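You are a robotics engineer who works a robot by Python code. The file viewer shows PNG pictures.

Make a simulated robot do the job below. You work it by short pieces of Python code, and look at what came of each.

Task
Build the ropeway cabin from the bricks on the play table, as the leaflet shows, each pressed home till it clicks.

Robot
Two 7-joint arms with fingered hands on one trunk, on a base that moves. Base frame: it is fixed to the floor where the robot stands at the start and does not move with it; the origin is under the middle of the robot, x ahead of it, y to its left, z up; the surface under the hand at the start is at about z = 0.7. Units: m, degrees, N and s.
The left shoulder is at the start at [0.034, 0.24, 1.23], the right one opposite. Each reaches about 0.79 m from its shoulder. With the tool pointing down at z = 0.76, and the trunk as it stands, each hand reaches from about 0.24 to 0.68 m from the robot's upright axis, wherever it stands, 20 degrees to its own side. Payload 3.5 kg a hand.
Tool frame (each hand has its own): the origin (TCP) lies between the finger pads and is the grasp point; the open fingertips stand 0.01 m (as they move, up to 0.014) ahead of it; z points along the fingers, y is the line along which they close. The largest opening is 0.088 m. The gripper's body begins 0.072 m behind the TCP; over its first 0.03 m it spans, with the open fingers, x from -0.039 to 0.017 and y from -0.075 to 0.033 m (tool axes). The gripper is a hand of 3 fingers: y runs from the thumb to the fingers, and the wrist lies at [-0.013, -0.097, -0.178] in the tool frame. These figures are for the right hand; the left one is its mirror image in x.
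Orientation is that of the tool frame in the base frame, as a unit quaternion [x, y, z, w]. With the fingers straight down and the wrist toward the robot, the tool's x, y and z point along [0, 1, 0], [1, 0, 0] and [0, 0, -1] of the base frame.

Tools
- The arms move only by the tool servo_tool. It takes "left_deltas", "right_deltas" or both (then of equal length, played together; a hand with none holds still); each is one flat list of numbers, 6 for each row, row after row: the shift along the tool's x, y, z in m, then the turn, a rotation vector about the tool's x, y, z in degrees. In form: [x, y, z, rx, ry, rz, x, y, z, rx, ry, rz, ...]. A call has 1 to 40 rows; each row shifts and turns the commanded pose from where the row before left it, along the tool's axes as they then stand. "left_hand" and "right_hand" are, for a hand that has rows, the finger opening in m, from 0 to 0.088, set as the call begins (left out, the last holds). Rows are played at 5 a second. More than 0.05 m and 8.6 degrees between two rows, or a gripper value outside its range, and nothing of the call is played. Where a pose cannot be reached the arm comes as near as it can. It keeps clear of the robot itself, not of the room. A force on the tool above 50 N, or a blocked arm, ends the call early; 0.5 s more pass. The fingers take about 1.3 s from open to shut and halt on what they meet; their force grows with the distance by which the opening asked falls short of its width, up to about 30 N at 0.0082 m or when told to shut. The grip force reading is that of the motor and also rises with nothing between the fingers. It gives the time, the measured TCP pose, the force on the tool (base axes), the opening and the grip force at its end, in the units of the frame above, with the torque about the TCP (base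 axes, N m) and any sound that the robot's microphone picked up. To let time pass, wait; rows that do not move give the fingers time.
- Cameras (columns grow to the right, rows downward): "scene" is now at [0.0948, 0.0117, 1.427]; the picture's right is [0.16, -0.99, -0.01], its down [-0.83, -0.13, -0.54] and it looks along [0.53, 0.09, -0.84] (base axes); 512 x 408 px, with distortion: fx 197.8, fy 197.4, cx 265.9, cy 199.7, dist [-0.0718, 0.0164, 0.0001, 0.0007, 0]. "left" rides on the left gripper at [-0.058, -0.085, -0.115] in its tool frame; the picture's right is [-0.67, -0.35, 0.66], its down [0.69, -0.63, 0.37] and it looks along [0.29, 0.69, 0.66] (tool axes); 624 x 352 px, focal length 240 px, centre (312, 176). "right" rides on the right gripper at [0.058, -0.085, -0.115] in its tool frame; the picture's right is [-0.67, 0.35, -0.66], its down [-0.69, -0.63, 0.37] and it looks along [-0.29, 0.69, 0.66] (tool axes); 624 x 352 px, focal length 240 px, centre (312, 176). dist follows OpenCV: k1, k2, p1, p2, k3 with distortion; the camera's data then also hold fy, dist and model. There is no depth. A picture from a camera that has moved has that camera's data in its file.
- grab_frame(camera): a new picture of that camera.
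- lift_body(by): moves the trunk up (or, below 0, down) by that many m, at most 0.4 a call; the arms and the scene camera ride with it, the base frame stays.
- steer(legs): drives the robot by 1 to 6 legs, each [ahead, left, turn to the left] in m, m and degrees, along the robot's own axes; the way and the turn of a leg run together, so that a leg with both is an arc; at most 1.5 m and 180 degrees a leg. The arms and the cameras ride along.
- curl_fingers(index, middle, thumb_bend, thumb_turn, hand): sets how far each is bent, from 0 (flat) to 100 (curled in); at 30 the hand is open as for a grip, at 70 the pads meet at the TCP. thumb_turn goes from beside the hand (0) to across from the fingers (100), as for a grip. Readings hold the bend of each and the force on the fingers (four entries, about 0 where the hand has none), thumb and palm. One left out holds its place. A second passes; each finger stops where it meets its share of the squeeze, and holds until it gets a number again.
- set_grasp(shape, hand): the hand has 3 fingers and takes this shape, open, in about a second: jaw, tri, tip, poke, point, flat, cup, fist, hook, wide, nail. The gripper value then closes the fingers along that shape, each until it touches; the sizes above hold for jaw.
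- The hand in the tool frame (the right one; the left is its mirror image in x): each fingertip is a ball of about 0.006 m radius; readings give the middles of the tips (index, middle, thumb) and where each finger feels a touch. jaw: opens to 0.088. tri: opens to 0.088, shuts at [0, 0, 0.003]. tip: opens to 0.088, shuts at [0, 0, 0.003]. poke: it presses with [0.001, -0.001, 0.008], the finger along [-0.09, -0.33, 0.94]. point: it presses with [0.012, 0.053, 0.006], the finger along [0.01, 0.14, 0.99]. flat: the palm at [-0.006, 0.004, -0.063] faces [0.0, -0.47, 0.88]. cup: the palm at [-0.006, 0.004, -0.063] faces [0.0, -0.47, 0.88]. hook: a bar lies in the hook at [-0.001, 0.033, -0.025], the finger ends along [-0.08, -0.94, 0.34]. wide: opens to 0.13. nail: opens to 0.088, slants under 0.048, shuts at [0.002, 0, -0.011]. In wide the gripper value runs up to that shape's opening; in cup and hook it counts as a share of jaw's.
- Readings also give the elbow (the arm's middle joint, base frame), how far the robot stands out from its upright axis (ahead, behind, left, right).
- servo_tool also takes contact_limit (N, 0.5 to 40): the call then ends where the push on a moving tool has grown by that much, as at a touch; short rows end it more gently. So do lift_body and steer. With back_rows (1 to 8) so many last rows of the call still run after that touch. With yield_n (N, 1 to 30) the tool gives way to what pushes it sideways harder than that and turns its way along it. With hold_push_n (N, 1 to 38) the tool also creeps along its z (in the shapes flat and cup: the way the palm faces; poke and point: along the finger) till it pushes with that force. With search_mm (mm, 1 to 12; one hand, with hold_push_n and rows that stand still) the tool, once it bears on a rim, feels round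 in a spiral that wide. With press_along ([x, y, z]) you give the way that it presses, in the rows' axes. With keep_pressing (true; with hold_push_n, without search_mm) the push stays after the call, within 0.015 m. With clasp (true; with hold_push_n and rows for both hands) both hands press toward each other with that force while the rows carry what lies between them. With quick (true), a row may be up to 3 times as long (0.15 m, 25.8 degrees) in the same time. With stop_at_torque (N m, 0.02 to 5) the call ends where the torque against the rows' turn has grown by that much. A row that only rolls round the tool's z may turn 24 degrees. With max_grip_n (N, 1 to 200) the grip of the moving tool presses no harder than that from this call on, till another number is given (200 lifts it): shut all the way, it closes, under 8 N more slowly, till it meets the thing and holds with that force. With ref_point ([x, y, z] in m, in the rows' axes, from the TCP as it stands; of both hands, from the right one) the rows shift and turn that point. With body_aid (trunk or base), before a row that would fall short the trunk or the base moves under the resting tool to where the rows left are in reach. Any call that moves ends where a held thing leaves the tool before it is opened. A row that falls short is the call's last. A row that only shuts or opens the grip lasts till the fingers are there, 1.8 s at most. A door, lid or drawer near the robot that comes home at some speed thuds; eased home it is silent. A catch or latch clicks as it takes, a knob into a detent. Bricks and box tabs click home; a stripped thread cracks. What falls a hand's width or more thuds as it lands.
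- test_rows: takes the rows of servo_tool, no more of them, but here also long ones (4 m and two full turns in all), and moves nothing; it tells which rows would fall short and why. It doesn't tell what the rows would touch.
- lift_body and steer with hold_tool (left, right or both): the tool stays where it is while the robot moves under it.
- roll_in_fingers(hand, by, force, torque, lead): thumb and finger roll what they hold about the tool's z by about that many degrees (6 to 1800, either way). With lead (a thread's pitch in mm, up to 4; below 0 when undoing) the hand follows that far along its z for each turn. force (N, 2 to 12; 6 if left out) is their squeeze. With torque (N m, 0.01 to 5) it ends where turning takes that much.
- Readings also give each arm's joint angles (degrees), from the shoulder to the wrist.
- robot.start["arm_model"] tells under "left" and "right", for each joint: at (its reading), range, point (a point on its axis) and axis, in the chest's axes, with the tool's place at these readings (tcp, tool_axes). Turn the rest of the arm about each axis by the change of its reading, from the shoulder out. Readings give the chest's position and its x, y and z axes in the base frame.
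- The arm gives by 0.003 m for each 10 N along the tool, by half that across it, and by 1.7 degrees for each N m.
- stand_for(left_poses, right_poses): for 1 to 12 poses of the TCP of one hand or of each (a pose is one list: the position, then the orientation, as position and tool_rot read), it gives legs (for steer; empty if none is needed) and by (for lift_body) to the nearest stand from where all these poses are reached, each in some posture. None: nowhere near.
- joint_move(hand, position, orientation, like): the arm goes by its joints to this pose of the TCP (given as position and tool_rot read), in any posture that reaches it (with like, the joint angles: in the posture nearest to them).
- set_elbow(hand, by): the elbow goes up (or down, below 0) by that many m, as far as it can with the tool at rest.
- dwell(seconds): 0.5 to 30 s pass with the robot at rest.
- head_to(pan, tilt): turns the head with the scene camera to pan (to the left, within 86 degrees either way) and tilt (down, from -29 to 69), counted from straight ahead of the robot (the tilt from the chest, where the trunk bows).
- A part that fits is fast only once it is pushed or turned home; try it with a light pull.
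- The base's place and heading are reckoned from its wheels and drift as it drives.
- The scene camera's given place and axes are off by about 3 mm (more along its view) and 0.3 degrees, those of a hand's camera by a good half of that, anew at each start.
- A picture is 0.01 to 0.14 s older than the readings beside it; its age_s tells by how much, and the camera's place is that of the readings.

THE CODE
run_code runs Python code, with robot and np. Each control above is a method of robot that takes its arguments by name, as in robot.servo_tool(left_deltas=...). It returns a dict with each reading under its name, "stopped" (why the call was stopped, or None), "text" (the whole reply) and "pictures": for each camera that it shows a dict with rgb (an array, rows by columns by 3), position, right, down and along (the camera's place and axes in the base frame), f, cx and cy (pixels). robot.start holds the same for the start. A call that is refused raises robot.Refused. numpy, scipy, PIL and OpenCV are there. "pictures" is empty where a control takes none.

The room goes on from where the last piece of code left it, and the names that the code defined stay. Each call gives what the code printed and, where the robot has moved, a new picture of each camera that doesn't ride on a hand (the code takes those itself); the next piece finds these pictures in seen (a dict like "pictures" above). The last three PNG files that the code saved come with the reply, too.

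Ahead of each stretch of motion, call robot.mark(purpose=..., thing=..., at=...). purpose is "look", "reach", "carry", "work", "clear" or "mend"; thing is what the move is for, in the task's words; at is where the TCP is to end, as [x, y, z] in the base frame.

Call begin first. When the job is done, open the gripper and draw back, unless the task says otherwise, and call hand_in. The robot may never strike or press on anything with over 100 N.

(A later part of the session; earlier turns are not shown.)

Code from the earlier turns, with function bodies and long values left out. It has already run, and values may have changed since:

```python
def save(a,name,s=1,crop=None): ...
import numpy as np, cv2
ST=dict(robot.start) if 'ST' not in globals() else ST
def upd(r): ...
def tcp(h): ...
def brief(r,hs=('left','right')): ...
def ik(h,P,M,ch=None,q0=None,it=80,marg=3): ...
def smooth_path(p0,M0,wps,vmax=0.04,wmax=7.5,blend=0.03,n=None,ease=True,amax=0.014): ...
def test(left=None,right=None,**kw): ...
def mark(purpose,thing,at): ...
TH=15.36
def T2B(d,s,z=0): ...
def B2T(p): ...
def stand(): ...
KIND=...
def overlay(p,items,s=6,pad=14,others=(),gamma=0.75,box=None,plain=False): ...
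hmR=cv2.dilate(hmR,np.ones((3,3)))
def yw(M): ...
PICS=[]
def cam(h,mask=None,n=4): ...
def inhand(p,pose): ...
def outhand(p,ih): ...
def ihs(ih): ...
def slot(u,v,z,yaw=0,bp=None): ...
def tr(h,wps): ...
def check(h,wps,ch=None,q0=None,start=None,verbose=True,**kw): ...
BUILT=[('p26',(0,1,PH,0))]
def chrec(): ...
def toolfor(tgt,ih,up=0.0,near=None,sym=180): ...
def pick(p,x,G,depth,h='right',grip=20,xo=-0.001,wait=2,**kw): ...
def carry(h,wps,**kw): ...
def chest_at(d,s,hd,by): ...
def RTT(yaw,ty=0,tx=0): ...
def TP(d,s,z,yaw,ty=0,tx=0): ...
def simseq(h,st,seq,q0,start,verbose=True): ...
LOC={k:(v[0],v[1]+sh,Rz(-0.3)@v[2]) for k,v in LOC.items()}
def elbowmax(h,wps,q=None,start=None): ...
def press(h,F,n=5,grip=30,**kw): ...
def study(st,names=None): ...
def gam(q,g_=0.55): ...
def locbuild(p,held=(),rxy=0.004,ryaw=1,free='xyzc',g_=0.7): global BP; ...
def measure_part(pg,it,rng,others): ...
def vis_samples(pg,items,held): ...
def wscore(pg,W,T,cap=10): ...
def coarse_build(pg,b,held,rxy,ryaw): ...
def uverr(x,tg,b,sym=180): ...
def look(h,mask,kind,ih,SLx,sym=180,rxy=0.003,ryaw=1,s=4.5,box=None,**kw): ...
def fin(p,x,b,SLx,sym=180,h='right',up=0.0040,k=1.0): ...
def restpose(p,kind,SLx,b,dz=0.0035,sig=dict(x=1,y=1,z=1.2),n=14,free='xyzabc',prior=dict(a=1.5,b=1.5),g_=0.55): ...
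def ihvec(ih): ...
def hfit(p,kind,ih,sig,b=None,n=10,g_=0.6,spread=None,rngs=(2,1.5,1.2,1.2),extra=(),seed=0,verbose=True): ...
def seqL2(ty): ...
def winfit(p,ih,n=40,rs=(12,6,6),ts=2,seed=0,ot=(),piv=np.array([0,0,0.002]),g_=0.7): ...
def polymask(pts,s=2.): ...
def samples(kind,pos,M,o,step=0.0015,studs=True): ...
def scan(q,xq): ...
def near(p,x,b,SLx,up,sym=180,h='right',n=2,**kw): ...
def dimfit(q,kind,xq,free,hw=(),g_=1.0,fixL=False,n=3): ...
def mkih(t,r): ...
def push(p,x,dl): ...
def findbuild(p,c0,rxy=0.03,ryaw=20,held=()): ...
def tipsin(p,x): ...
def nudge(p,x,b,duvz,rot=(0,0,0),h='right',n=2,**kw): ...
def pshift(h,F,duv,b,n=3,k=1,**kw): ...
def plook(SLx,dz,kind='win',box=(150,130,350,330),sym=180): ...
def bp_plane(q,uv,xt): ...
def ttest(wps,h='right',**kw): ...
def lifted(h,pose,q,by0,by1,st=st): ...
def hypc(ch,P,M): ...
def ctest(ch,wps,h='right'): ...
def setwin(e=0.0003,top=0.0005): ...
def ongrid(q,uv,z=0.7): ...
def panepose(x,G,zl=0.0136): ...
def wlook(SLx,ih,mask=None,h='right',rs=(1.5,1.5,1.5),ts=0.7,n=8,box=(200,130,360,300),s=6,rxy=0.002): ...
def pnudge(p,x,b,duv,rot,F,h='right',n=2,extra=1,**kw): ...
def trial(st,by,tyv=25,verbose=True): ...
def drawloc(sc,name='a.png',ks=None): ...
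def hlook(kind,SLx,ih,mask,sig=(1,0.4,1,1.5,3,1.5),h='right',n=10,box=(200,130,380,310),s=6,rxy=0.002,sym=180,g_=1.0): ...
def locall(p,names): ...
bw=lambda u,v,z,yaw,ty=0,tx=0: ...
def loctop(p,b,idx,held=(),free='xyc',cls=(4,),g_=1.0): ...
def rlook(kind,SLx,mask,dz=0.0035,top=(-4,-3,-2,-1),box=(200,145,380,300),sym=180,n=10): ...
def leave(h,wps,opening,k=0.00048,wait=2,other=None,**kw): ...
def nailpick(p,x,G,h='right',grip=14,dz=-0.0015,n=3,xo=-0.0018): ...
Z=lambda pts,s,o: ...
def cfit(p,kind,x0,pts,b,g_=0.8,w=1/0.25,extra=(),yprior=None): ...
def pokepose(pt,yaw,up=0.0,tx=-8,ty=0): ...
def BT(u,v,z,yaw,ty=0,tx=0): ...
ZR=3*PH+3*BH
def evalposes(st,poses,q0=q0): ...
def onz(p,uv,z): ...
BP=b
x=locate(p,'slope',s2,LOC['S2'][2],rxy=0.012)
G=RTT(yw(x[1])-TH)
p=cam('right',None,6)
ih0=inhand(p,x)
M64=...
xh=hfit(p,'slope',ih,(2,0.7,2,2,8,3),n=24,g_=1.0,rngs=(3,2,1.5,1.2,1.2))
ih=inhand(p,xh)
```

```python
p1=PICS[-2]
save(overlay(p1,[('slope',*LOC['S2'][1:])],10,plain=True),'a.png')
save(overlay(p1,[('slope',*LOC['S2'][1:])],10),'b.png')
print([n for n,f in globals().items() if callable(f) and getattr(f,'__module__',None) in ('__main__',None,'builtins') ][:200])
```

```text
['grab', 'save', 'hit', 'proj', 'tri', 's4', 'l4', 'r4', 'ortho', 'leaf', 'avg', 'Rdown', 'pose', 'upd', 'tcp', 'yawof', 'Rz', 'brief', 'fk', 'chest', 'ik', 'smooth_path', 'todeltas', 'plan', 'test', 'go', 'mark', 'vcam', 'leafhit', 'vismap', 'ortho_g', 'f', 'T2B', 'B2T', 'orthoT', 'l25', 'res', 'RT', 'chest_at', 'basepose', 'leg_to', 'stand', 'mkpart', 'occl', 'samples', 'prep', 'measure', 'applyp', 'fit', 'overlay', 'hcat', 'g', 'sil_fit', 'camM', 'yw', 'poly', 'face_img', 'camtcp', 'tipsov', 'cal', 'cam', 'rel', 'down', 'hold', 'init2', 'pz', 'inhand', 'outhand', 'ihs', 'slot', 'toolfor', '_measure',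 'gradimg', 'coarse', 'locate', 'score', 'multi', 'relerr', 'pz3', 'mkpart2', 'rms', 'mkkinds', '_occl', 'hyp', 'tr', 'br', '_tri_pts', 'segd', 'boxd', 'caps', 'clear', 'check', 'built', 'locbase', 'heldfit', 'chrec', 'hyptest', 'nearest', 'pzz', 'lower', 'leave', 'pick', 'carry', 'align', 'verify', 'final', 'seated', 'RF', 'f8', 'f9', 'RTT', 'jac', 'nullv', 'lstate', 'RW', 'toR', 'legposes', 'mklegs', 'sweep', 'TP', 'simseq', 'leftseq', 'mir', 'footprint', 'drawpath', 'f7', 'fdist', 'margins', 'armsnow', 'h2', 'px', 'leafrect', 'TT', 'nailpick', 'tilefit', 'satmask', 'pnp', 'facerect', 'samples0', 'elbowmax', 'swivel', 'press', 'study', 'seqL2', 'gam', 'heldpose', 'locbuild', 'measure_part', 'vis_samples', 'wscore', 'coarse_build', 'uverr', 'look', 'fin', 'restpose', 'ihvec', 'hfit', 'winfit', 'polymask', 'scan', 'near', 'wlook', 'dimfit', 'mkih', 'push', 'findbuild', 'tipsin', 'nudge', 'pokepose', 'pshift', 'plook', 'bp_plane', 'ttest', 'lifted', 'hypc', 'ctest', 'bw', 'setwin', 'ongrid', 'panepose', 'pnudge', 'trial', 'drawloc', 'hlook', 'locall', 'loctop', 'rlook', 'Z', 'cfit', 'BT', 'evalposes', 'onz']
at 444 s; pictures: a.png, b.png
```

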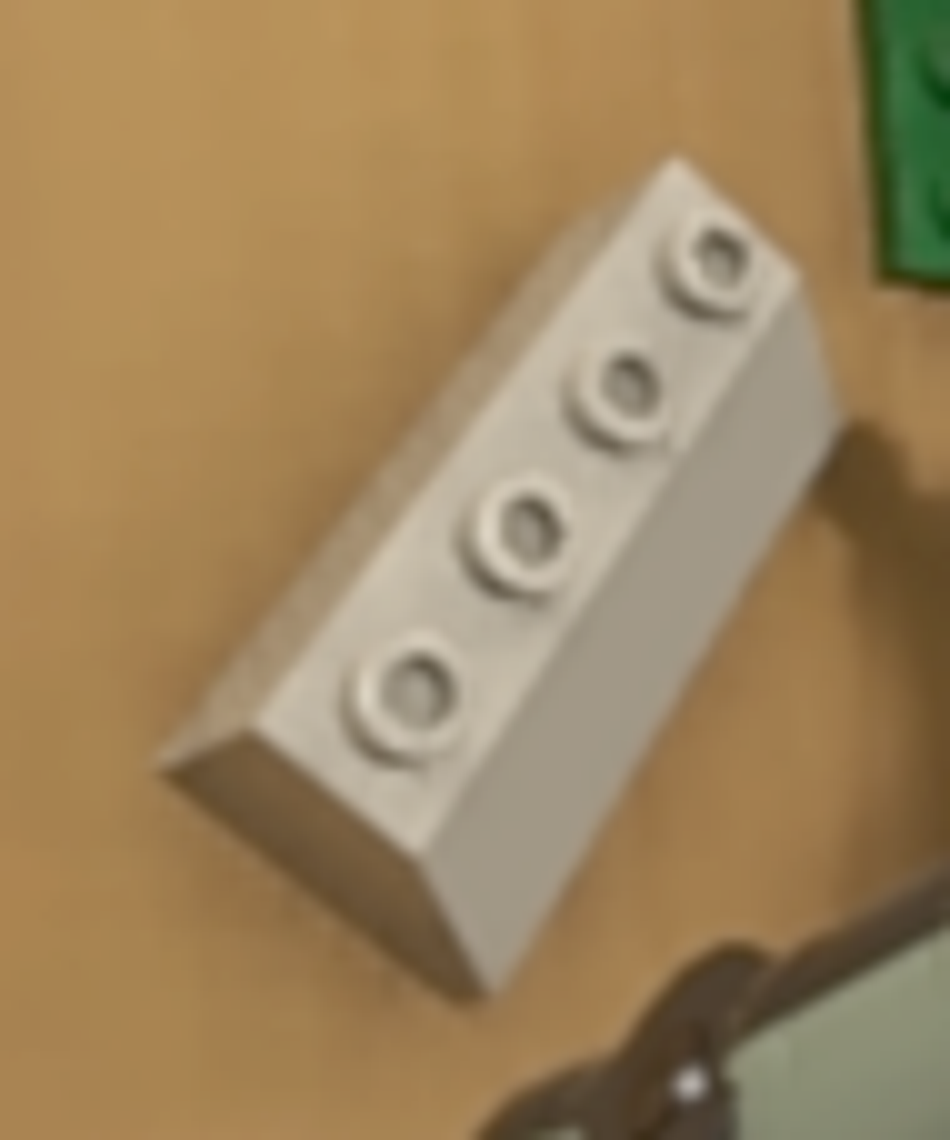

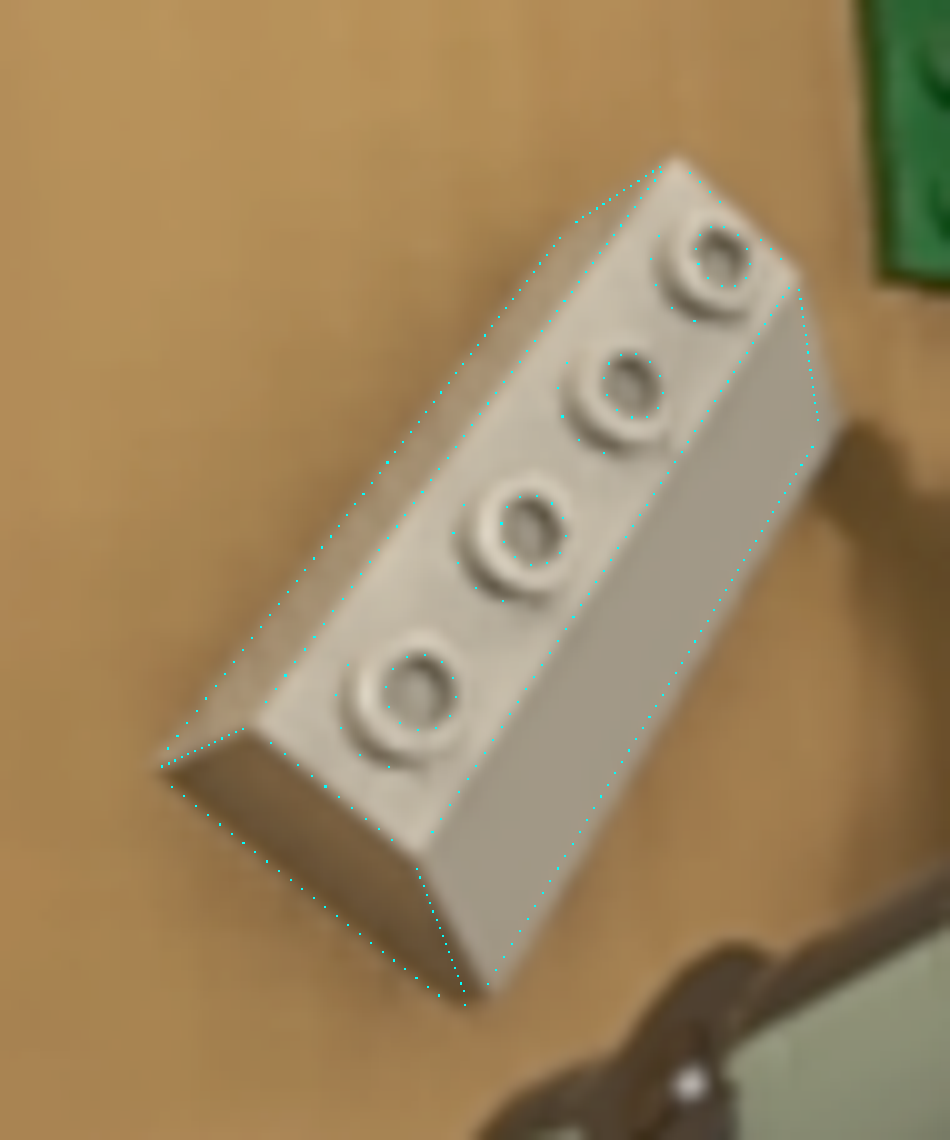

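```python
K0={k:(v.copy() if hasattr(v,'copy') else v) for k,v in KIND['slope'].items()}
def setlip(hl):
    K=KIND['slope']; K['V']=K0['V'].copy(); K['V'][[4,9],2]=hl
    n=np.array([0,-(0.0192-hl),0.0159]); n/=np.linalg.norm(n); K['N']=K0['N'].copy(); K['N'][5]=n; K['D']=K0['D'].copy(); K['D'][5]=n[2]*0.0192
for hl in (0.0034,0.0048,0.0058,0.0064,0.007,0.008):
    setlip(hl); W_,T_=vis_samples(p1,[LOC['S2']],[]); W2,T2=vis_samples(p,[('slope',*xh)],[]); print(hl,round(wscore(gam(p1,1.0),W_,T_),3),round(wscore(gam(p,1.0),W2,T2),3))
setlip(0.0064)
xh=hfit(p,'slope',(ih[0]*[1,0,1]+[0,0.0018,0],ih[1]),(2,0.4,2,2,4,3),n=12,g_=1.0); ih=inhand(p,xh); print(B2T(xh[0]),xh[1][:,2]); tipsin(p,xh)
save(overlay(p,[('slope',*xh)],7),'a.png');save(overlay(p1,[('slope',*LOC['S2'][1:])],7),'b.png')
```

```text
0.0034 0.748 0.678
0.0048 0.766 0.69
0.0058 0.772 0.691
0.0064 0.772 0.692
0.007 0.771 0.69
0.008 0.765 0.686
  held 0.690 [-4.5  1.5 12.6 -1.1  0.8  0.3]
  held 0.690 [-4.5  1.5 12.6 -1.1  0.8  0.3]
  held 0.689 [-4.5  1.5 12.6 -1.1  0.7  0.3]
[ 0.37872943 -0.54007491  0.70217394] [ 0.00598567 -0.020013    0.9997818 ]
tips [[34.6, 9.8, 8.5], [35.9, -3.9, 9.3], [-35.3, 4.5, 10.7]] touch [[32.7, 9.7, 7.8], [31.5, -4.0, 10.0], [-31.0, 4.9, 11.8]]
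at 444 s; pictures: a.png, b.png
```

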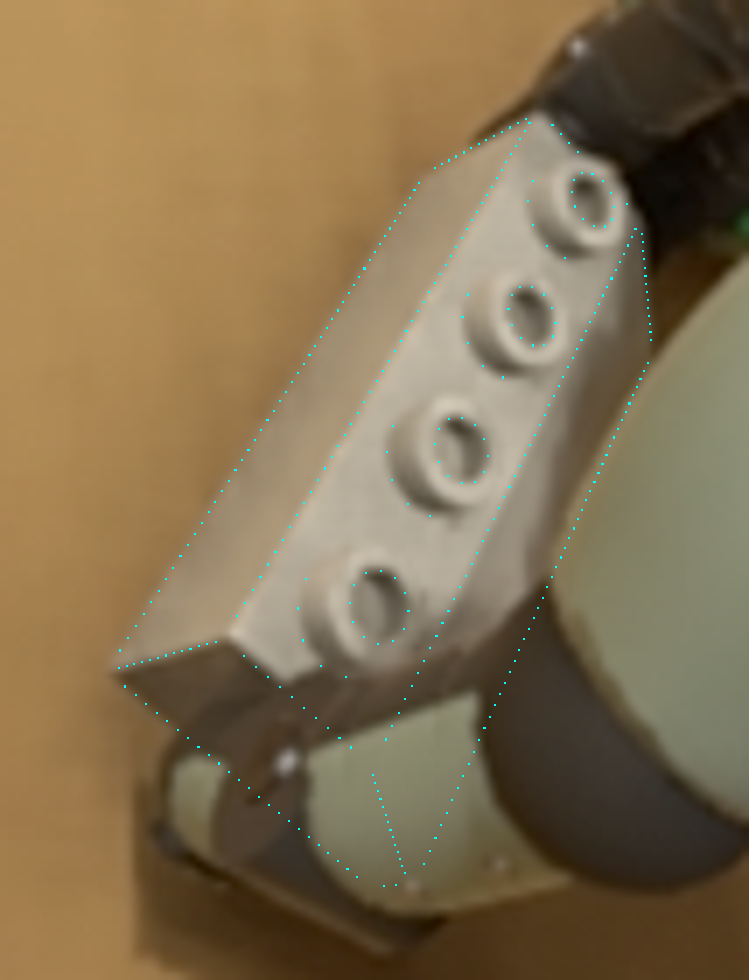

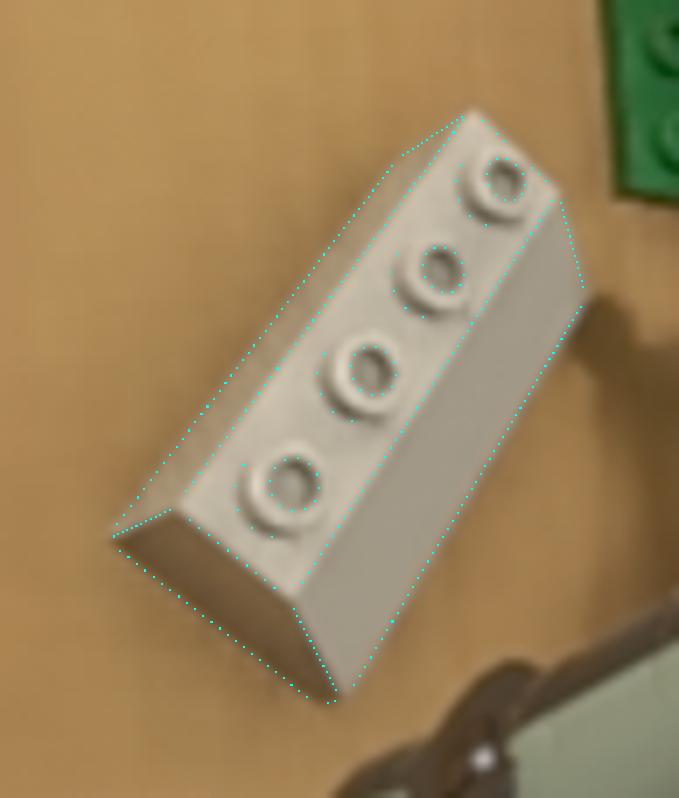

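```python
SLx=(-2,0,ZR,-90)
b=locbuild(p,[('slope',*xh)],0.003,1); YB=yw(BP[1])-TH
tg=slot(-2-5/16,0,ZR,-90)
Pg,Mg=toolfor(tg,ih,0.013,RTT(YB-90),360); print(B2T(Pg),yw(Mg)-TH-90,Mg[:,2])
P,M=tcp('right')
wps=[(P+[0,0,0.015],M),TP(0.374,-0.54,0.77,40),TP(0.405,-0.53,0.822,18),(Pg+[0,0,0.018]+BP[1]@np.array([-0.008,0.008,0]),Mg),(Pg,Mg)]
mark('carry','white slope',[float(t) for t in toolfor(slot(*SLx),ih,0,RTT(YB-90),360)[0]])
carry('right',wps,vmax=0.03,amax=0.012,blend=0.015,wmax=8)
p=cam('right',M64,6); b=findbuild(p,BP,0.006,2,held=[('slope',*outhand(p,ih))]); BP=b
p,xh,b,ih=hlook('slope',SLx,(ih[0]*[1,0,1]+[0,0.0017,0],ih[1]),M64,sig=(1,0.4,1,1.5,3,1.5),box=(170,120,400,330),s=5,g_=1.0,sym=360); tipsin(p,xh)
```

```text
coarse build 0.56 [0.003 0.001 1.   ]
build [ 0.4822 -0.4526  0.699 ] yaw 83.21 n 1112 med 0.43
[ 0.47712757 -0.48462944  0.80239063] -6.463251703682616 [-0.01746755 -0.01593537 -0.99972044]
check right ikerr 0.0001 {'leaf': (0.217, 'cam'), 'table': (0.088, 'wr'), 'sill': (0.111, 'wr'), 'wall': (0.104, 'palm')} q [ 20.  70.  -1.  97.  67. -91.  84.] elbow [ 0.173 -0.679  0.959]
t 447.0 stopped None {'right_touch': [[0.0053, 0.0332, 0.0044], [-0.0088, 0.0322, 0.0023], [0.0002, -0.0295, 0.0034]], "right joints allow a turn about the tool's z of": [60.0, -130.0], 'stops so far': 3}
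  right [ 0.8726 -0.2642  0.8052] yaw 8.8 z [-0.02  -0.011 -1.   ] F [-0.1, 0.6, 0.4] M [0.02, 0.01, 0.02] op 0.0569 g 17.6 ff [10.4, 7.4, 0.0, 0.0, 17.8, 0.0]
   err mm [-0.3 -1.4  2.8] deg [ 0.25  0.17 -0.13] q [19.2, 68.7, 0.3, 96.8, 66.8, -91.7, 82.8] n 11
[[ 0.611 -0.004 -0.002  0.   ]
 [ 0.611 -0.002 -0.002  0.   ]
 [ 0.594 -0.002 -0.004  0.   ]
 [ 0.55  -0.002 -0.002  2.   ]]
coarse build 0.70 [ 0.001 -0.001  0.   ]
build [ 0.4781 -0.4543  0.6998] yaw 83.15 n 1595 med 0.34
  held 0.535 [-4.3  1.4 13.2 -0.7  0.8  0.4]
  held 0.535 [-4.3  1.4 13.1 -0.7  0.8  0.4]
  held 0.535 [-4.3  1.4 13.1 -0.7  0.8  0.4]
OFF u,v,z mm [-3.22  2.95 15.23]  rot about u,v,z [-0.06  0.29  0.08]
tips [[35.6, 9.7, 8.5], [36.0, -4.0, 10.1], [-36.3, 4.6, 9.7]] touch [[31.9, 10.0, 8.2], [31.0, -4.1, 10.6], [-30.8, 4.5, 10.1]]
at 447 s; pictures: scene, a.png
```

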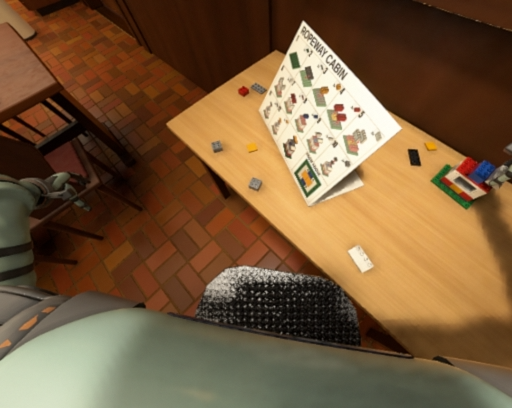

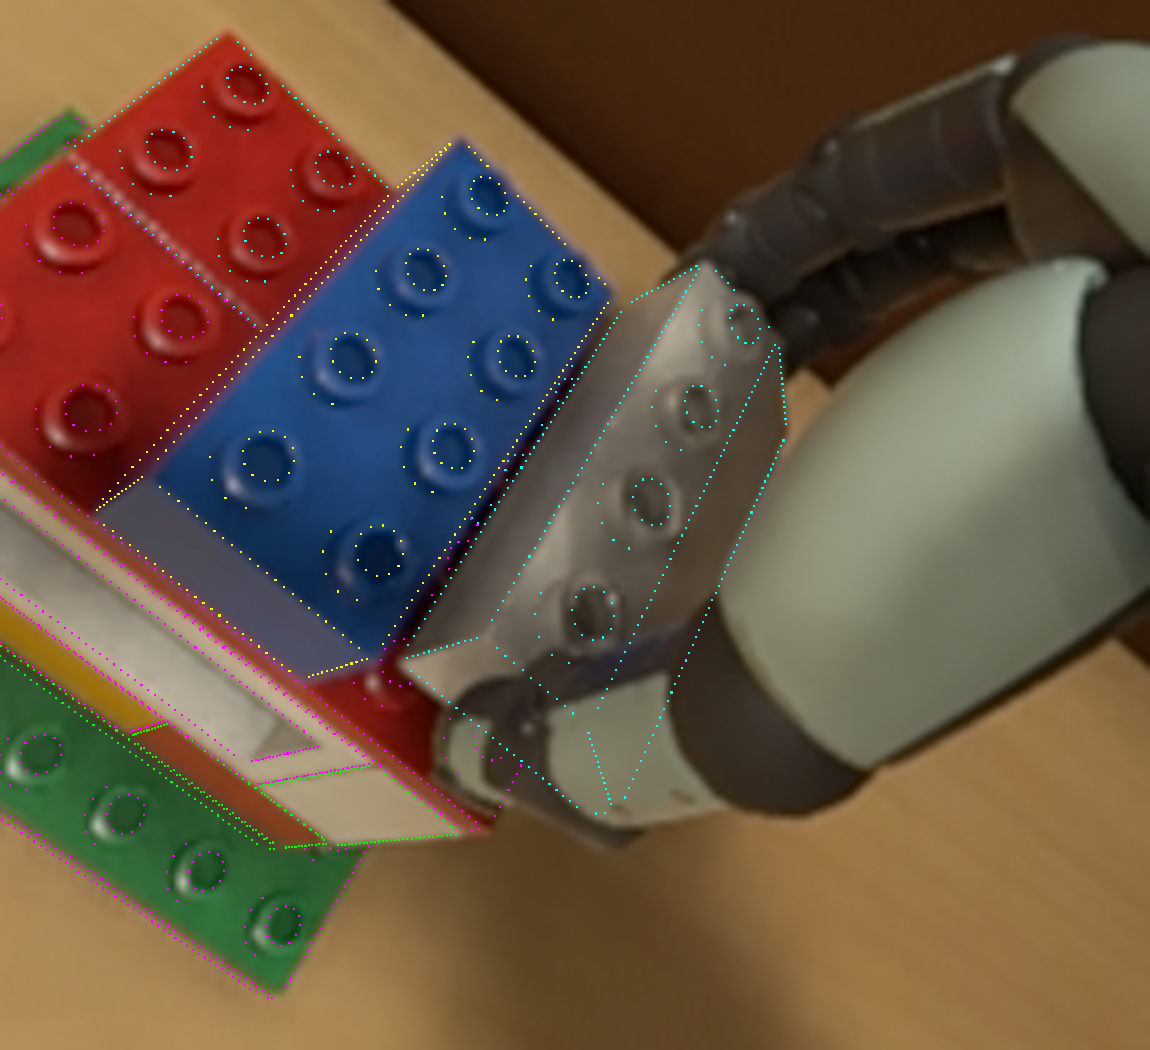

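```python
near(p,xh,b,(-2-1.0/16,0,ZR,-90),0.0065,sym=360)
p,xh,b,ih=hlook('slope',SLx,(ih[0]*[1,0,1]+[0,0.0017,0],ih[1]),M64,sig=(1,0.4,1,1.5,3,1.5),box=(190,140,360,310),s=6,g_=1.0,sym=360); tipsin(p,xh)
```

```text
move [-3.32  1.82 -8.72] [-0.3   0.02 -0.08]
t 447.9 stopped None {'right_touch': [[0.0039, 0.034, 0.0041], [-0.0085, 0.0333, 0.0035], [0.0001, -0.0306, 0.0031]], "right joints allow a turn about the tool's z of": [60.0, -130.0], 'stops so far': 3}
  right [ 0.8708 -0.2619  0.7948] yaw 8.4 z [-0.019 -0.01  -1.   ] F [1.0, 0.6, -0.2] M [0.0, 0.0, -0.02] op 0.0565 g 17.8 ff [11.6, 6.7, 0.1, 0.1, 18.2, 0.0]
   err mm [ 1.5  0.5 -1.7] deg [ 0.38 -0.1  -0.25] q [19.2, 67.7, -0.7, 96.9, 65.3, -91.4, 83.7] n 3
coarse build 0.71 [0.001 0.    0.   ]
build [ 0.4787 -0.4544  0.7   ] yaw 83.04 n 1531 med 0.34
  held 0.507 [-4.7  1.6 13.4 -0.9  0.7  0.6]
  held 0.506 [-4.7  1.6 13.4 -0.9  0.7  0.6]
  held 0.506 [-4.7  1.6 13.4 -0.9  0.7  0.6]
OFF u,v,z mm [-0.9   0.62  5.28]  rot about u,v,z [-0.2   0.21 -0.59]
tips [[34.6, 9.5, 8.5], [35.8, -3.5, 10.2], [-36.5, 4.8, 10.1]] touch [[32.5, 9.1, 8.7], [31.9, -3.3, 9.5], [-32.1, 4.6, 10.8]]
at 448 s; pictures: scene, a.png
```

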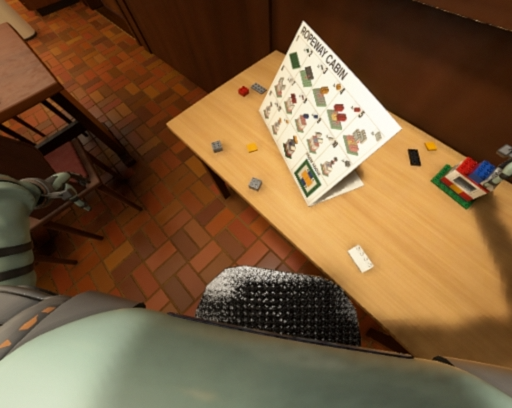

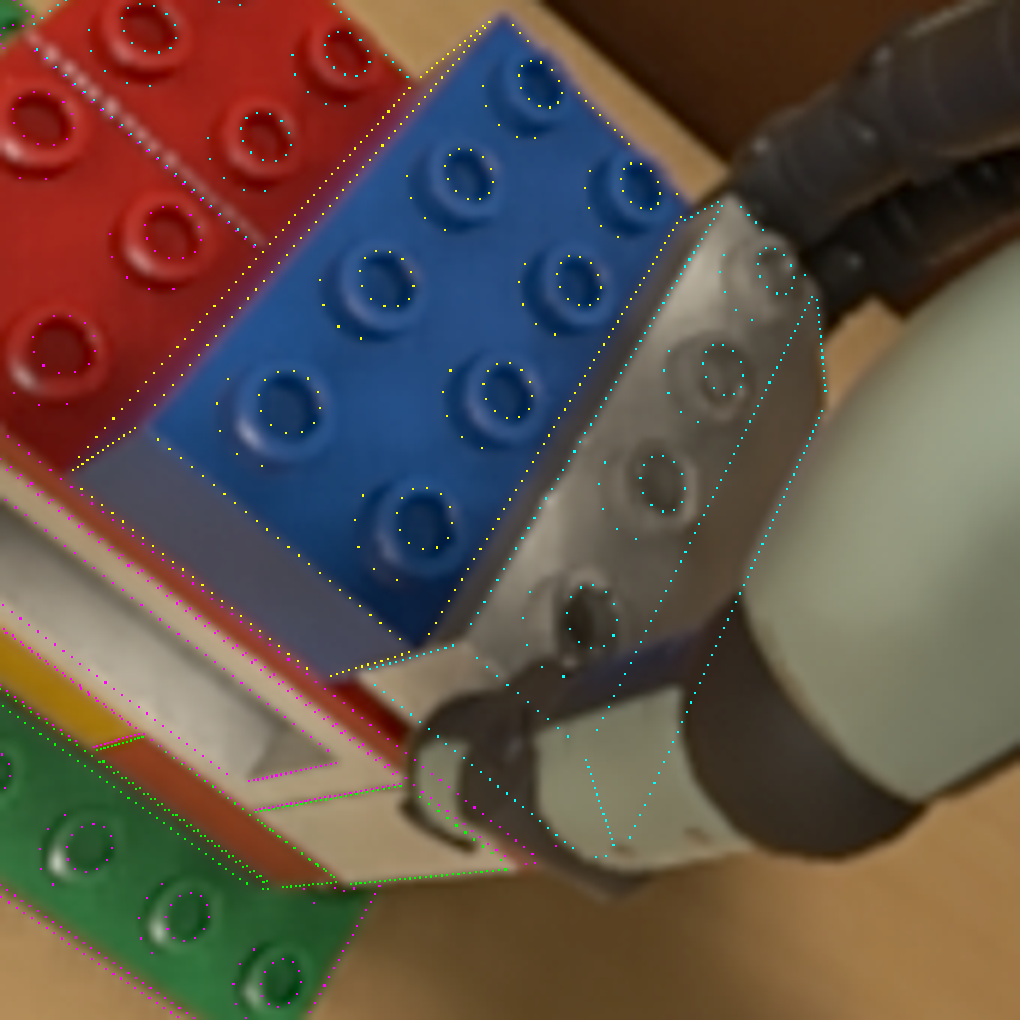

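```python
nudge(p,xh,b,(0.8,-0.55,-0.3),rot=(0.1,-0.1,0.55),n=1)
mark('work','white slope',[float(t) for t in tcp('right')[0]-[0,0,0.005]])
press('right',7,4,grip=None)
p,xh,b,ih=hlook('slope',SLx,(ih[0]*[1,0,1]+[0,0.0016,0],ih[1]),M64,sig=(1,0.4,1.5,1.5,3,1.5),box=(190,140,360,310),s=6,g_=1.0,sym=360); tipsin(p,xh)
```

```text
t 448.4 stopped None {'right_touch': [[0.0046, 0.0331, 0.0034], [-0.0087, 0.0324, 0.0029], [0.0002, -0.0301, 0.003]], "right joints allow a turn about the tool's z of": [60.0, -130.0], 'stops so far': 3}
  right [ 0.8709 -0.262   0.795 ] yaw 8.9 z [-0.024 -0.019 -1.   ] F [0.5, -0.2, 1.1] M [0.0, -0.01, -0.03] op 0.0564 g 17.6 ff [11.5, 6.9, 0.0, 0.0, 17.8, 0.1]
t 449.4 stopped None {'left_mean force': [0.42, 0.25, -0.27], 'right_mean force': [0.07, -0.31, 3.75], 'right_touch': [[0.0047, 0.0331, 0.0027], [-0.0092, 0.0328, 0.0027], [0.0001, -0.0315, 0.0028]], "right joints allow a turn about the tool's z of": [60.0, -130.0], 'stops so far': 3}
  right [ 0.8684 -0.2601  0.7919] yaw 8.9 z [-0.016 -0.018 -1.   ] F [0.0, -1.2, 5.7] M [-0.02, -0.06, -0.01] op 0.0564 g 17.5 ff [11.1, 7.0, 0.0, 0.0, 18.8, 0.0]
HEARD None
coarse build 0.70 [0. 0. 0.]
build [ 0.478  -0.4537  0.7007] yaw 82.62 n 1521 med 0.37
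  held 0.482 [-4.9  1.5 12.3 -1.1  0.  -0.4]
  held 0.480 [-5.   1.6 12.7 -1.  -0.1  0.6]
  held 0.480 [-4.9  1.6 12.7 -0.8 -0.1  0.7]
OFF u,v,z mm [-0.05  0.44  4.28]  rot about u,v,z [-0.25 -0.84  1.4 ]
tips [[34.2, 8.9, 8.6], [34.9, -5.2, 8.4], [-36.3, 5.6, 9.2]] touch [[31.8, 9.4, 9.0], [31.4, -4.5, 9.0], [-32.8, 5.2, 10.1]]
at 449 s; pictures: scene, a.png
```

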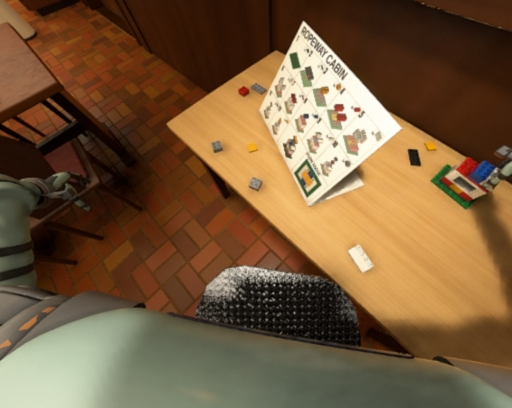

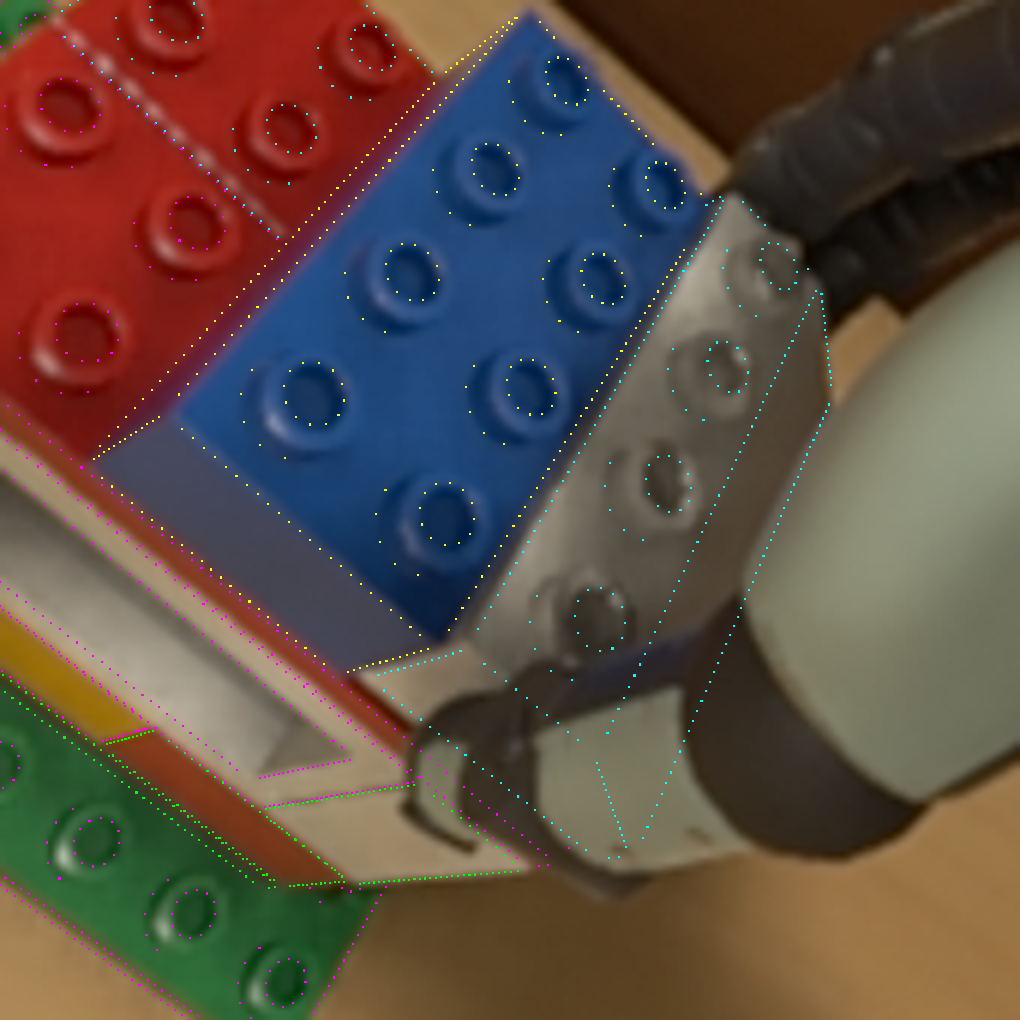

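```python
press('right',30,8,grip=30)
p,xh,b,ih=hlook('slope',SLx,(ih[0]*[1,0,1]+[0,0.0016,-0.002],ih[1]),M64,sig=(1,0.6,2.5,1.5,3,1.5),box=(190,140,360,310),s=6,g_=1.0,sym=360); tipsin(p,xh)
```

```text
t 451.2 stopped None {'left_mean force': [-0.04, -0.02, -0.17], 'right_mean force': [-0.36, -1.11, 22.2], 'right_touch': [[0.0055, 0.0327, 0.0031], [-0.0093, 0.0334, 0.002], [-0.0006, -0.03, 0.002]], "right joints allow a turn about the tool's z of": [70.0, -120.0], 'stops so far': 3}
  right [ 0.8683 -0.2608  0.7886] yaw 8.8 z [-0.005 -0.015 -1.   ] F [-1.4, -1.1, 29.1] M [0.02, -0.13, -0.08] op 0.05 g 30.3 ff [17.6, 11.5, 0.0, 0.0, 30.5, 0.1]
HEARD None
coarse build 0.70 [ 0.001 -0.001  0.   ]
build [ 0.4782 -0.4542  0.6998] yaw 82.63 n 1500 med 0.35
  held 0.534 [-4.8  1.5 10.3 -1.2  0.3  0.3]
  held 0.534 [-4.8  1.5 10.3 -1.2  0.3  0.3]
  held 0.534 [-4.8  1.5 10.3 -1.2  0.3  0.3]
OFF u,v,z mm [0.18 0.29 0.81]  rot about u,v,z [-1.   -0.57  0.54]
tips [[34.3, 9.6, 6.8], [34.5, -4.4, 6.3], [-34.3, 3.8, 9.0]] touch [[31.3, 10.5, 6.5], [32.1, -4.3, 7.7], [-31.4, 4.1, 9.0]]
at 451 s; pictures: scene, a.png
```

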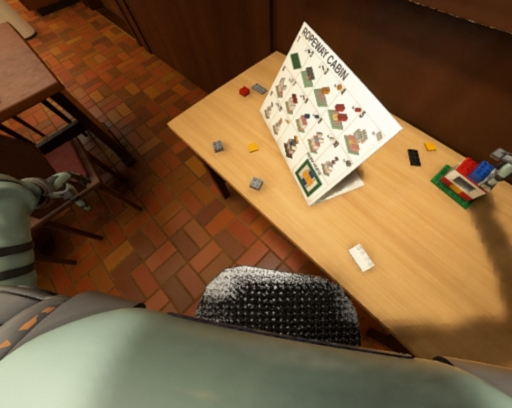

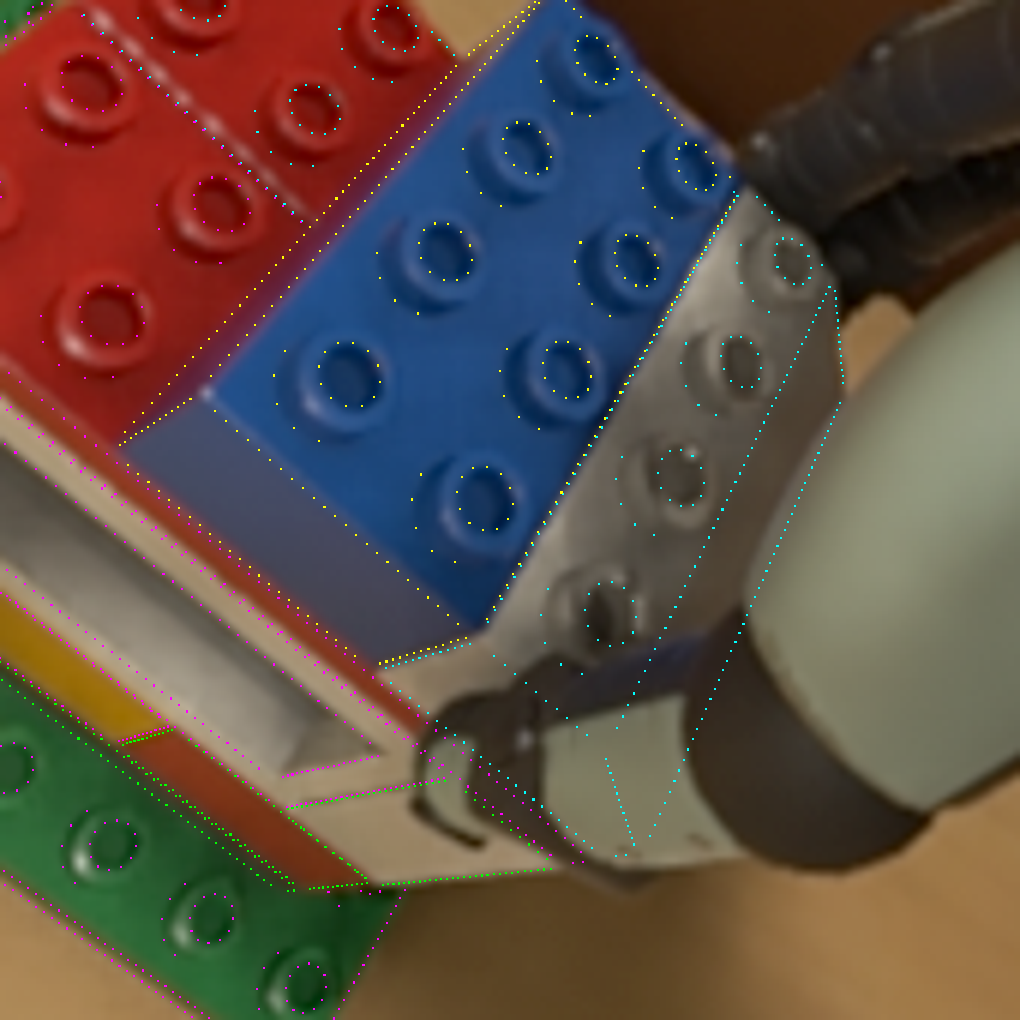

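```python
press('right',34,3,grip=None)
p,xh,b,ih=hlook('slope',SLx,(ih[0]*[1,0,1]+[0,0.0016,0],ih[1]),M64,sig=(1,0.6,2.5,1.5,3,1.5),box=(190,140,360,310),s=6,g_=1.0,sym=360); tipsin(p,xh)
```

```text
t 452.0 stopped None {'left_mean force': [-0.39, 0.12, 0.03], 'right_mean force': [-0.32, -1.16, 30.79], 'right_touch': [[0.0049, 0.0329, 0.0028], [-0.0082, 0.0331, 0.0021], [-0.0019, -0.0298, 0.0022]], "right joints allow a turn about the tool's z of": [70.0, -120.0], 'heard': 'click', 'stops so far': 3}
  right [ 0.8696 -0.26    0.7861] yaw 8.6 z [-0.003 -0.013 -1.   ] F [1.1, -1.3, 31.3] M [0.03, -0.17, -0.09] op 0.0501 g 29.9 ff [18.7, 12.1, 0.0, 0.0, 30.1, 0.0]
HEARD click
coarse build 0.69 [0.001 0.001 0.   ]
build [ 0.4788 -0.4535  0.6999] yaw 82.61 n 1506 med 0.38
  held 0.517 [-4.9  1.6  9.6 -1.   1.3  0.4]
  held 0.517 [-4.9  1.6  9.7 -1.   1.3  0.4]
  held 0.517 [-4.9  1.6  9.7 -1.   1.3  0.4]
OFF u,v,z mm [0.2  0.32 0.44]  rot about u,v,z [-0.97  0.49  0.43]
tips [[34.2, 9.9, 6.0], [34.7, -5.4, 6.7], [-35.0, 4.1, 7.4]] touch [[31.4, 10.1, 6.1], [31.7, -2.9, 7.0], [-31.3, 2.9, 8.0]]
at 452 s; pictures: scene, a.png
```

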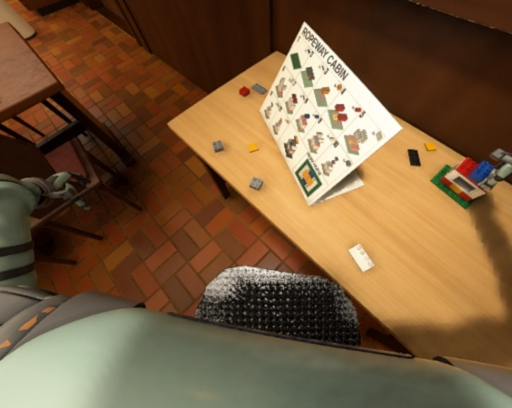

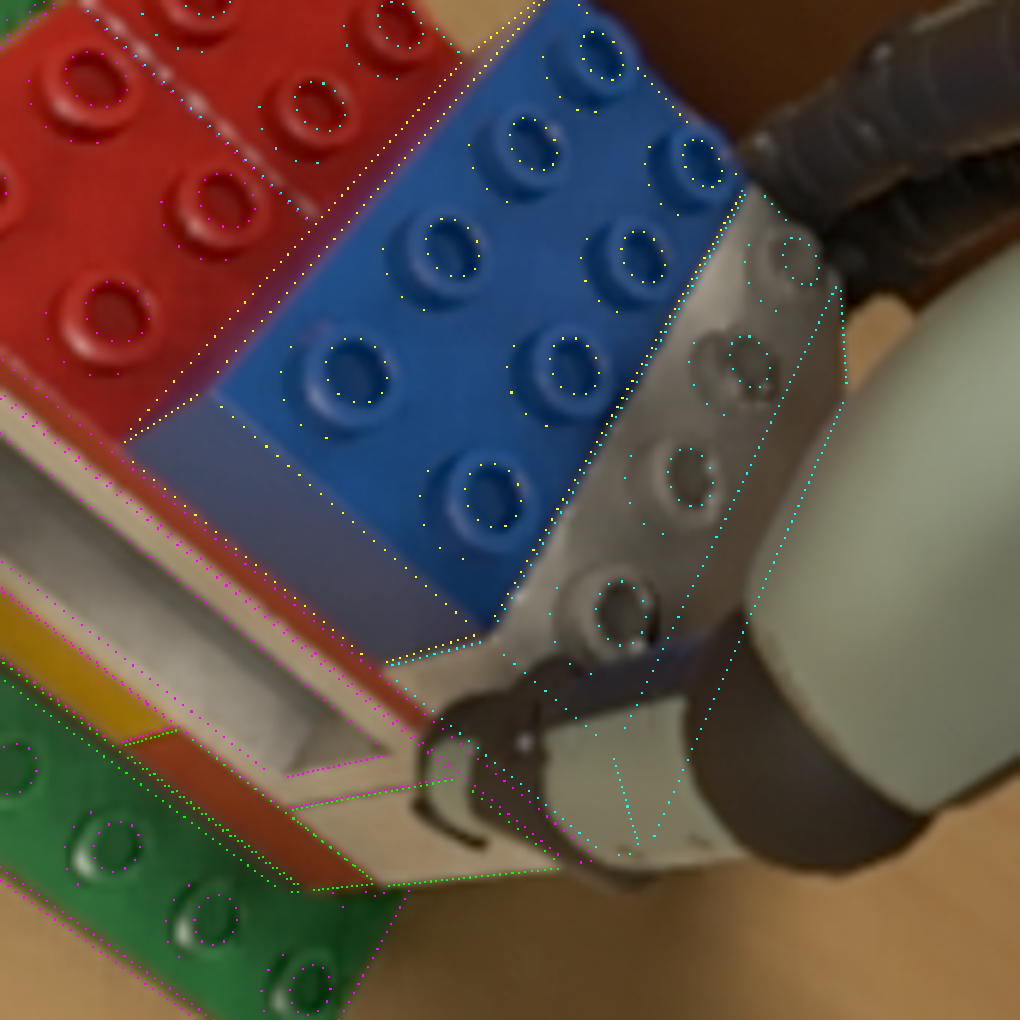

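```python
BUILT.append(('slope',SLx)); YB=yw(BP[1])-TH
P,M=tcp('right'); print(B2T(P),stand(),chrec())
q0=np.array(ST['right_joint angles'])
s1=B2T(LOC['S1'][1])+[0,-0.004,0]
seq=[('out',[(P+[0,0,0.035],M),TP(0.40,-0.47,0.83,10),TP(0.2,-0.40,0.80,55),TP(s1[0]-0.004,s1[1]-0.015,0.765,72.6)]),('pick',[TP(s1[0],s1[1],0.713,72.6)]),('up',[TP(s1[0],s1[1],0.76,72.6),TP(0.2,-0.40,0.80,50),TP(0.40,-0.42,0.82,5),BT(2.3,0,ZR+0.03,-90)]),('place',[BT(2,0,ZR+0.013,-90)])]
for by in (-0.151,-0.1,-0.026):
    print(by); st=(-0.25,-0.35,35.84,by); qq=ik('right',P,M,ch=chest_at(*st),q0=q0)[0]
    simseq('right',st,seq,qq,(P,M))
print('SA'); st=(-0.254,-0.137,38.9,-0.02); qq=ik('right',P,M,ch=chest_at(*st),q0=q0)[0]; simseq('right',st,seq,qq,(P,M))
W=seq[0][1]+seq[1][1]
rows=smooth_path(P,M,W,vmax=0.05,wmax=12,amax=0.05); print(len(rows),tr('right',rows))
```

```text
[ 0.4746688  -0.48105519  0.7861    ] [-0.25 -0.35 35.84] (-0.15, np.float64(0.0352), np.float64(1.0742), np.float64(13.25))
-0.151
out    e 0.131 {'leaf': (0.154, 'palm'), 'sill': (0.114, 'wr'), 'wall': (0.107, 'palm')} [-64. 133.  26. 142. -11. -32. 120.] el [ 0.22 -0.6   1.16] reach 0.25
pick   e 0.053 {'leaf': (0.148, 'palm'), 'sill': (0.278, 'up'), 'wall': (0.336, 'up')} [-64. 145.  20. 142. -19. -43. 139.] el [ 0.23 -0.55  1.16] reach 0.25
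up     e 0.047 {'leaf': (0.127, 'cam'), 'sill': (0.107, 'wr'), 'wall': (0.099, 'palm')} [-64. 138.  43.  89.  78. -46. 110.] el [ 0.22 -0.57  1.16] reach 0.46
place  e 0.000 {'leaf': (0.178, 'cam'), 'sill': (0.113, 'wr'), 'wall': (0.099, 'palm')} [-64. 140.  38.  88.  75. -42. 113.] el [ 0.23 -0.56  1.16] reach 0.46
-0.1
out    e 0.018 {'leaf': (0.154, 'palm'), 'sill': (0.114, 'wr'), 'wall': (0.107, 'palm')} [-24.  12.   0. 142.  62. -92.  -4.] el [-0.14 -0.64  0.86] reach 0.25
pick   e 0.011 {'leaf': (0.148, 'palm'), 'sill': (0.445, 'fore'), 'wall': (0.501, 'wr')} [-25.   5.  -3. 136.  53. -86. -14.] el [-0.17 -0.62  0.86] reach 0.28
up     e 0.009 {'leaf': (0.127, 'cam'), 'sill': (0.107, 'wr'), 'wall': (0.099, 'palm')} [ 29.  33.  12.  87.  37. -99.  67.] el [ 0.15 -0.55  0.9 ] reach 0.47
place  e 0.000 {'leaf': (0.178, 'cam'), 'sill': (0.113, 'wr'), 'wall': (0.099, 'palm')} [ 28.  33.  11.  85.  36. -96.  66.] el [ 0.14 -0.56  0.9 ] reach 0.47
-0.026
out    e 0.000 {'leaf': (0.154, 'palm'), 'sill': (0.114, 'wr'), 'wall': (0.107, 'palm')} [-11.  55. -37. 129.  32. -51.  32.] el [ 0.02 -0.74  1.02] reach 0.30
pick   e 0.000 {'leaf': (0.148, 'palm'), 'sill': (0.452, 'fore'), 'wall': (0.501, 'wr')} [ -7.  49. -41. 118.  28. -45.  28.] el [ 0.02 -0.72  0.99] reach 0.35
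up     e 0.000 {'leaf': (0.127, 'cam'), 'sill': (0.107, 'wr'), 'wall': (0.099, 'palm')} [ 30.  42. -14.  68.  38. -76.  75.] el [ 0.15 -0.58  1.01] reach 0.52
place  e 0.000 {'leaf': (0.178, 'cam'), 'sill': (0.113, 'wr'), 'wall': (0.099, 'palm')} [ 29.  42. -15.  65.  36. -72.  74.] el [ 0.15 -0.58  1.01] reach 0.53
SA
out    e 0.000 {'leaf': (0.154, 'palm'), 'sill': (0.114, 'wr'), 'wall': (0.107, 'palm')} [-56.  53.   3. 118.  95. -29. -56.] el [-0.11 -0.6   1.13] reach 0.35
pick   e 0.000 {'leaf': (0.148, 'palm'), 'sill': (0.451, 'fore'), 'wall': (0.501, 'wr')} [-47.  48.  -4. 109.  92. -29. -58.] el [-0.1  -0.58  1.09] reach 0.39
up     e 0.000 {'leaf': (0.127, 'cam'), 'sill': (0.107, 'wr'), 'wall': (0.099, 'palm')} [  6.  55.   7.  65.  52. -57.  47.] el [ 0.11 -0.47  1.04] reach 0.53
place  e 0.000 {'leaf': (0.173, 'fore'), 'sill': (0.113, 'wr'), 'wall': (0.099, 'palm')} [  6.  54.   6.  61.  51. -54.  44.] el [ 0.11 -0.47  1.04] reach 0.53
11 right hand would fall short: row 8, 9, 10, 11 (row 8: joint 1, 4 at its end (1 is at the shoulder); short by 0.03 m and 4.0 degrees; another posture of the arm reaches the last pose; with body_aid the robot looks for a place from which the rows are in reach)
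at 452 s; pictures: scene
```

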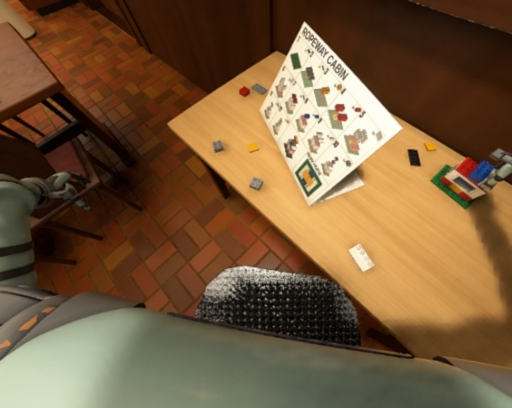

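```python
wps=[(P+[0,0,0.033],M),TP(0.42,-0.475,0.83,3),TP(0.30,-0.44,0.81,30)]
check('right',wps)
mark('clear','white slope',[float(t) for t in wps[0][0]])
leave('right',wps,0.077,wait=2,vmax=0.035,amax=0.014,blend=0.02)
mark('reach','second white slope',[float(t) for t in T2B(s1[0],s1[1],0.713)])
p=cam('right',hmR,4); save(p['rgb'],'b.png',2)
r=upd(robot.lift_body(by=0.125,hold_tool='both')); brief(r); print(stand(),chrec(),B2T(tcp('right')[0]),ST['right_joint angles'])
wps=[TP(0.16,-0.395,0.79,58),TP(s1[0]-0.004,s1[1]-0.015,0.768,72.6)]
check('right',wps); print(test(right=wps)['text'])
```

```text
check right ikerr 0.0001 {'leaf': (0.174, 'cam'), 'table': (0.16, 'wr'), 'sill': (0.116, 'wr'), 'wall': (0.107, 'palm')} q [-11.  68.  16. 132.  70. -79.  62.] elbow [ 0.081 -0.749  0.966]
t 454.4 stopped None {"right joints allow a turn about the tool's z of": [60.0, -290.0], 'stops so far': 3}
  right [ 0.6913 -0.2695  0.8123] yaw 45.8 z [-0.011 -0.006 -1.   ] F [-0.1, 0.6, 0.4] M [-0.03, -0.01, 0.0] op 0.0762 g 0.1 ff [0.1, 0.0, 0.0, 0.1, 0.0, 0.0]
   err mm [ 1.  -2.8  2.3] n 10 [-11.9, 66.9, 18.2, 133.1, 71.5, -80.4, 61.0]
t 456.9 stopped None {'stops so far': 3}
  left [-0.1013  0.2645  0.7988] yaw 85.9 z [-0.004 -0.002 -1.   ] F [-0.4, -0.2, -0.5] M [0.0, 0.02, -0.03] op 0.0764 g 0.1 ff [0.0, 0.1, 0.0, 0.0, 0.0, 0.0]
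  right [ 0.6913 -0.2687  0.8111] yaw 45.8 z [-0.015 -0.005 -1.   ] F [0.4, 0.5, 1.0] M [-0.02, -0.01, -0.02] op 0.0762 g 0.0 ff [0.1, 0.1, 0.0, 0.0, 0.1, 0.0]
[-0.25 -0.35 35.84] (-0.024, np.float64(-0.0057), np.float64(1.203), np.float64(4.78)) [ 0.30043309 -0.4422158   0.8111    ] [-5.5, 51.0, -5.3, 111.9, 50.8, -67.4, 47.1]
check right ikerr 0.0001 {'leaf': (0.158, 'palm'), 'table': (0.133, 'wr'), 'sill': (0.263, 'wr'), 'wall': (0.292, 'palm')} q [-16.  48. -28. 130.  39. -56.  21.] elbow [-0.017 -0.739  0.998]
9 rows: every row is in reach
right fingertips at the last pose, as now bent (base frame): [[0.454, -0.215, 0.765], [0.469, -0.214, 0.766], [0.455, -0.305, 0.767]]
every row is in reach
right fingertips at the last pose, as now bent (base frame): [[0.454, -0.215, 0.765], [0.469, -0.214, 0.766], [0.455, -0.305, 0.767]]
at 457 s; pictures: scene, b.png
```

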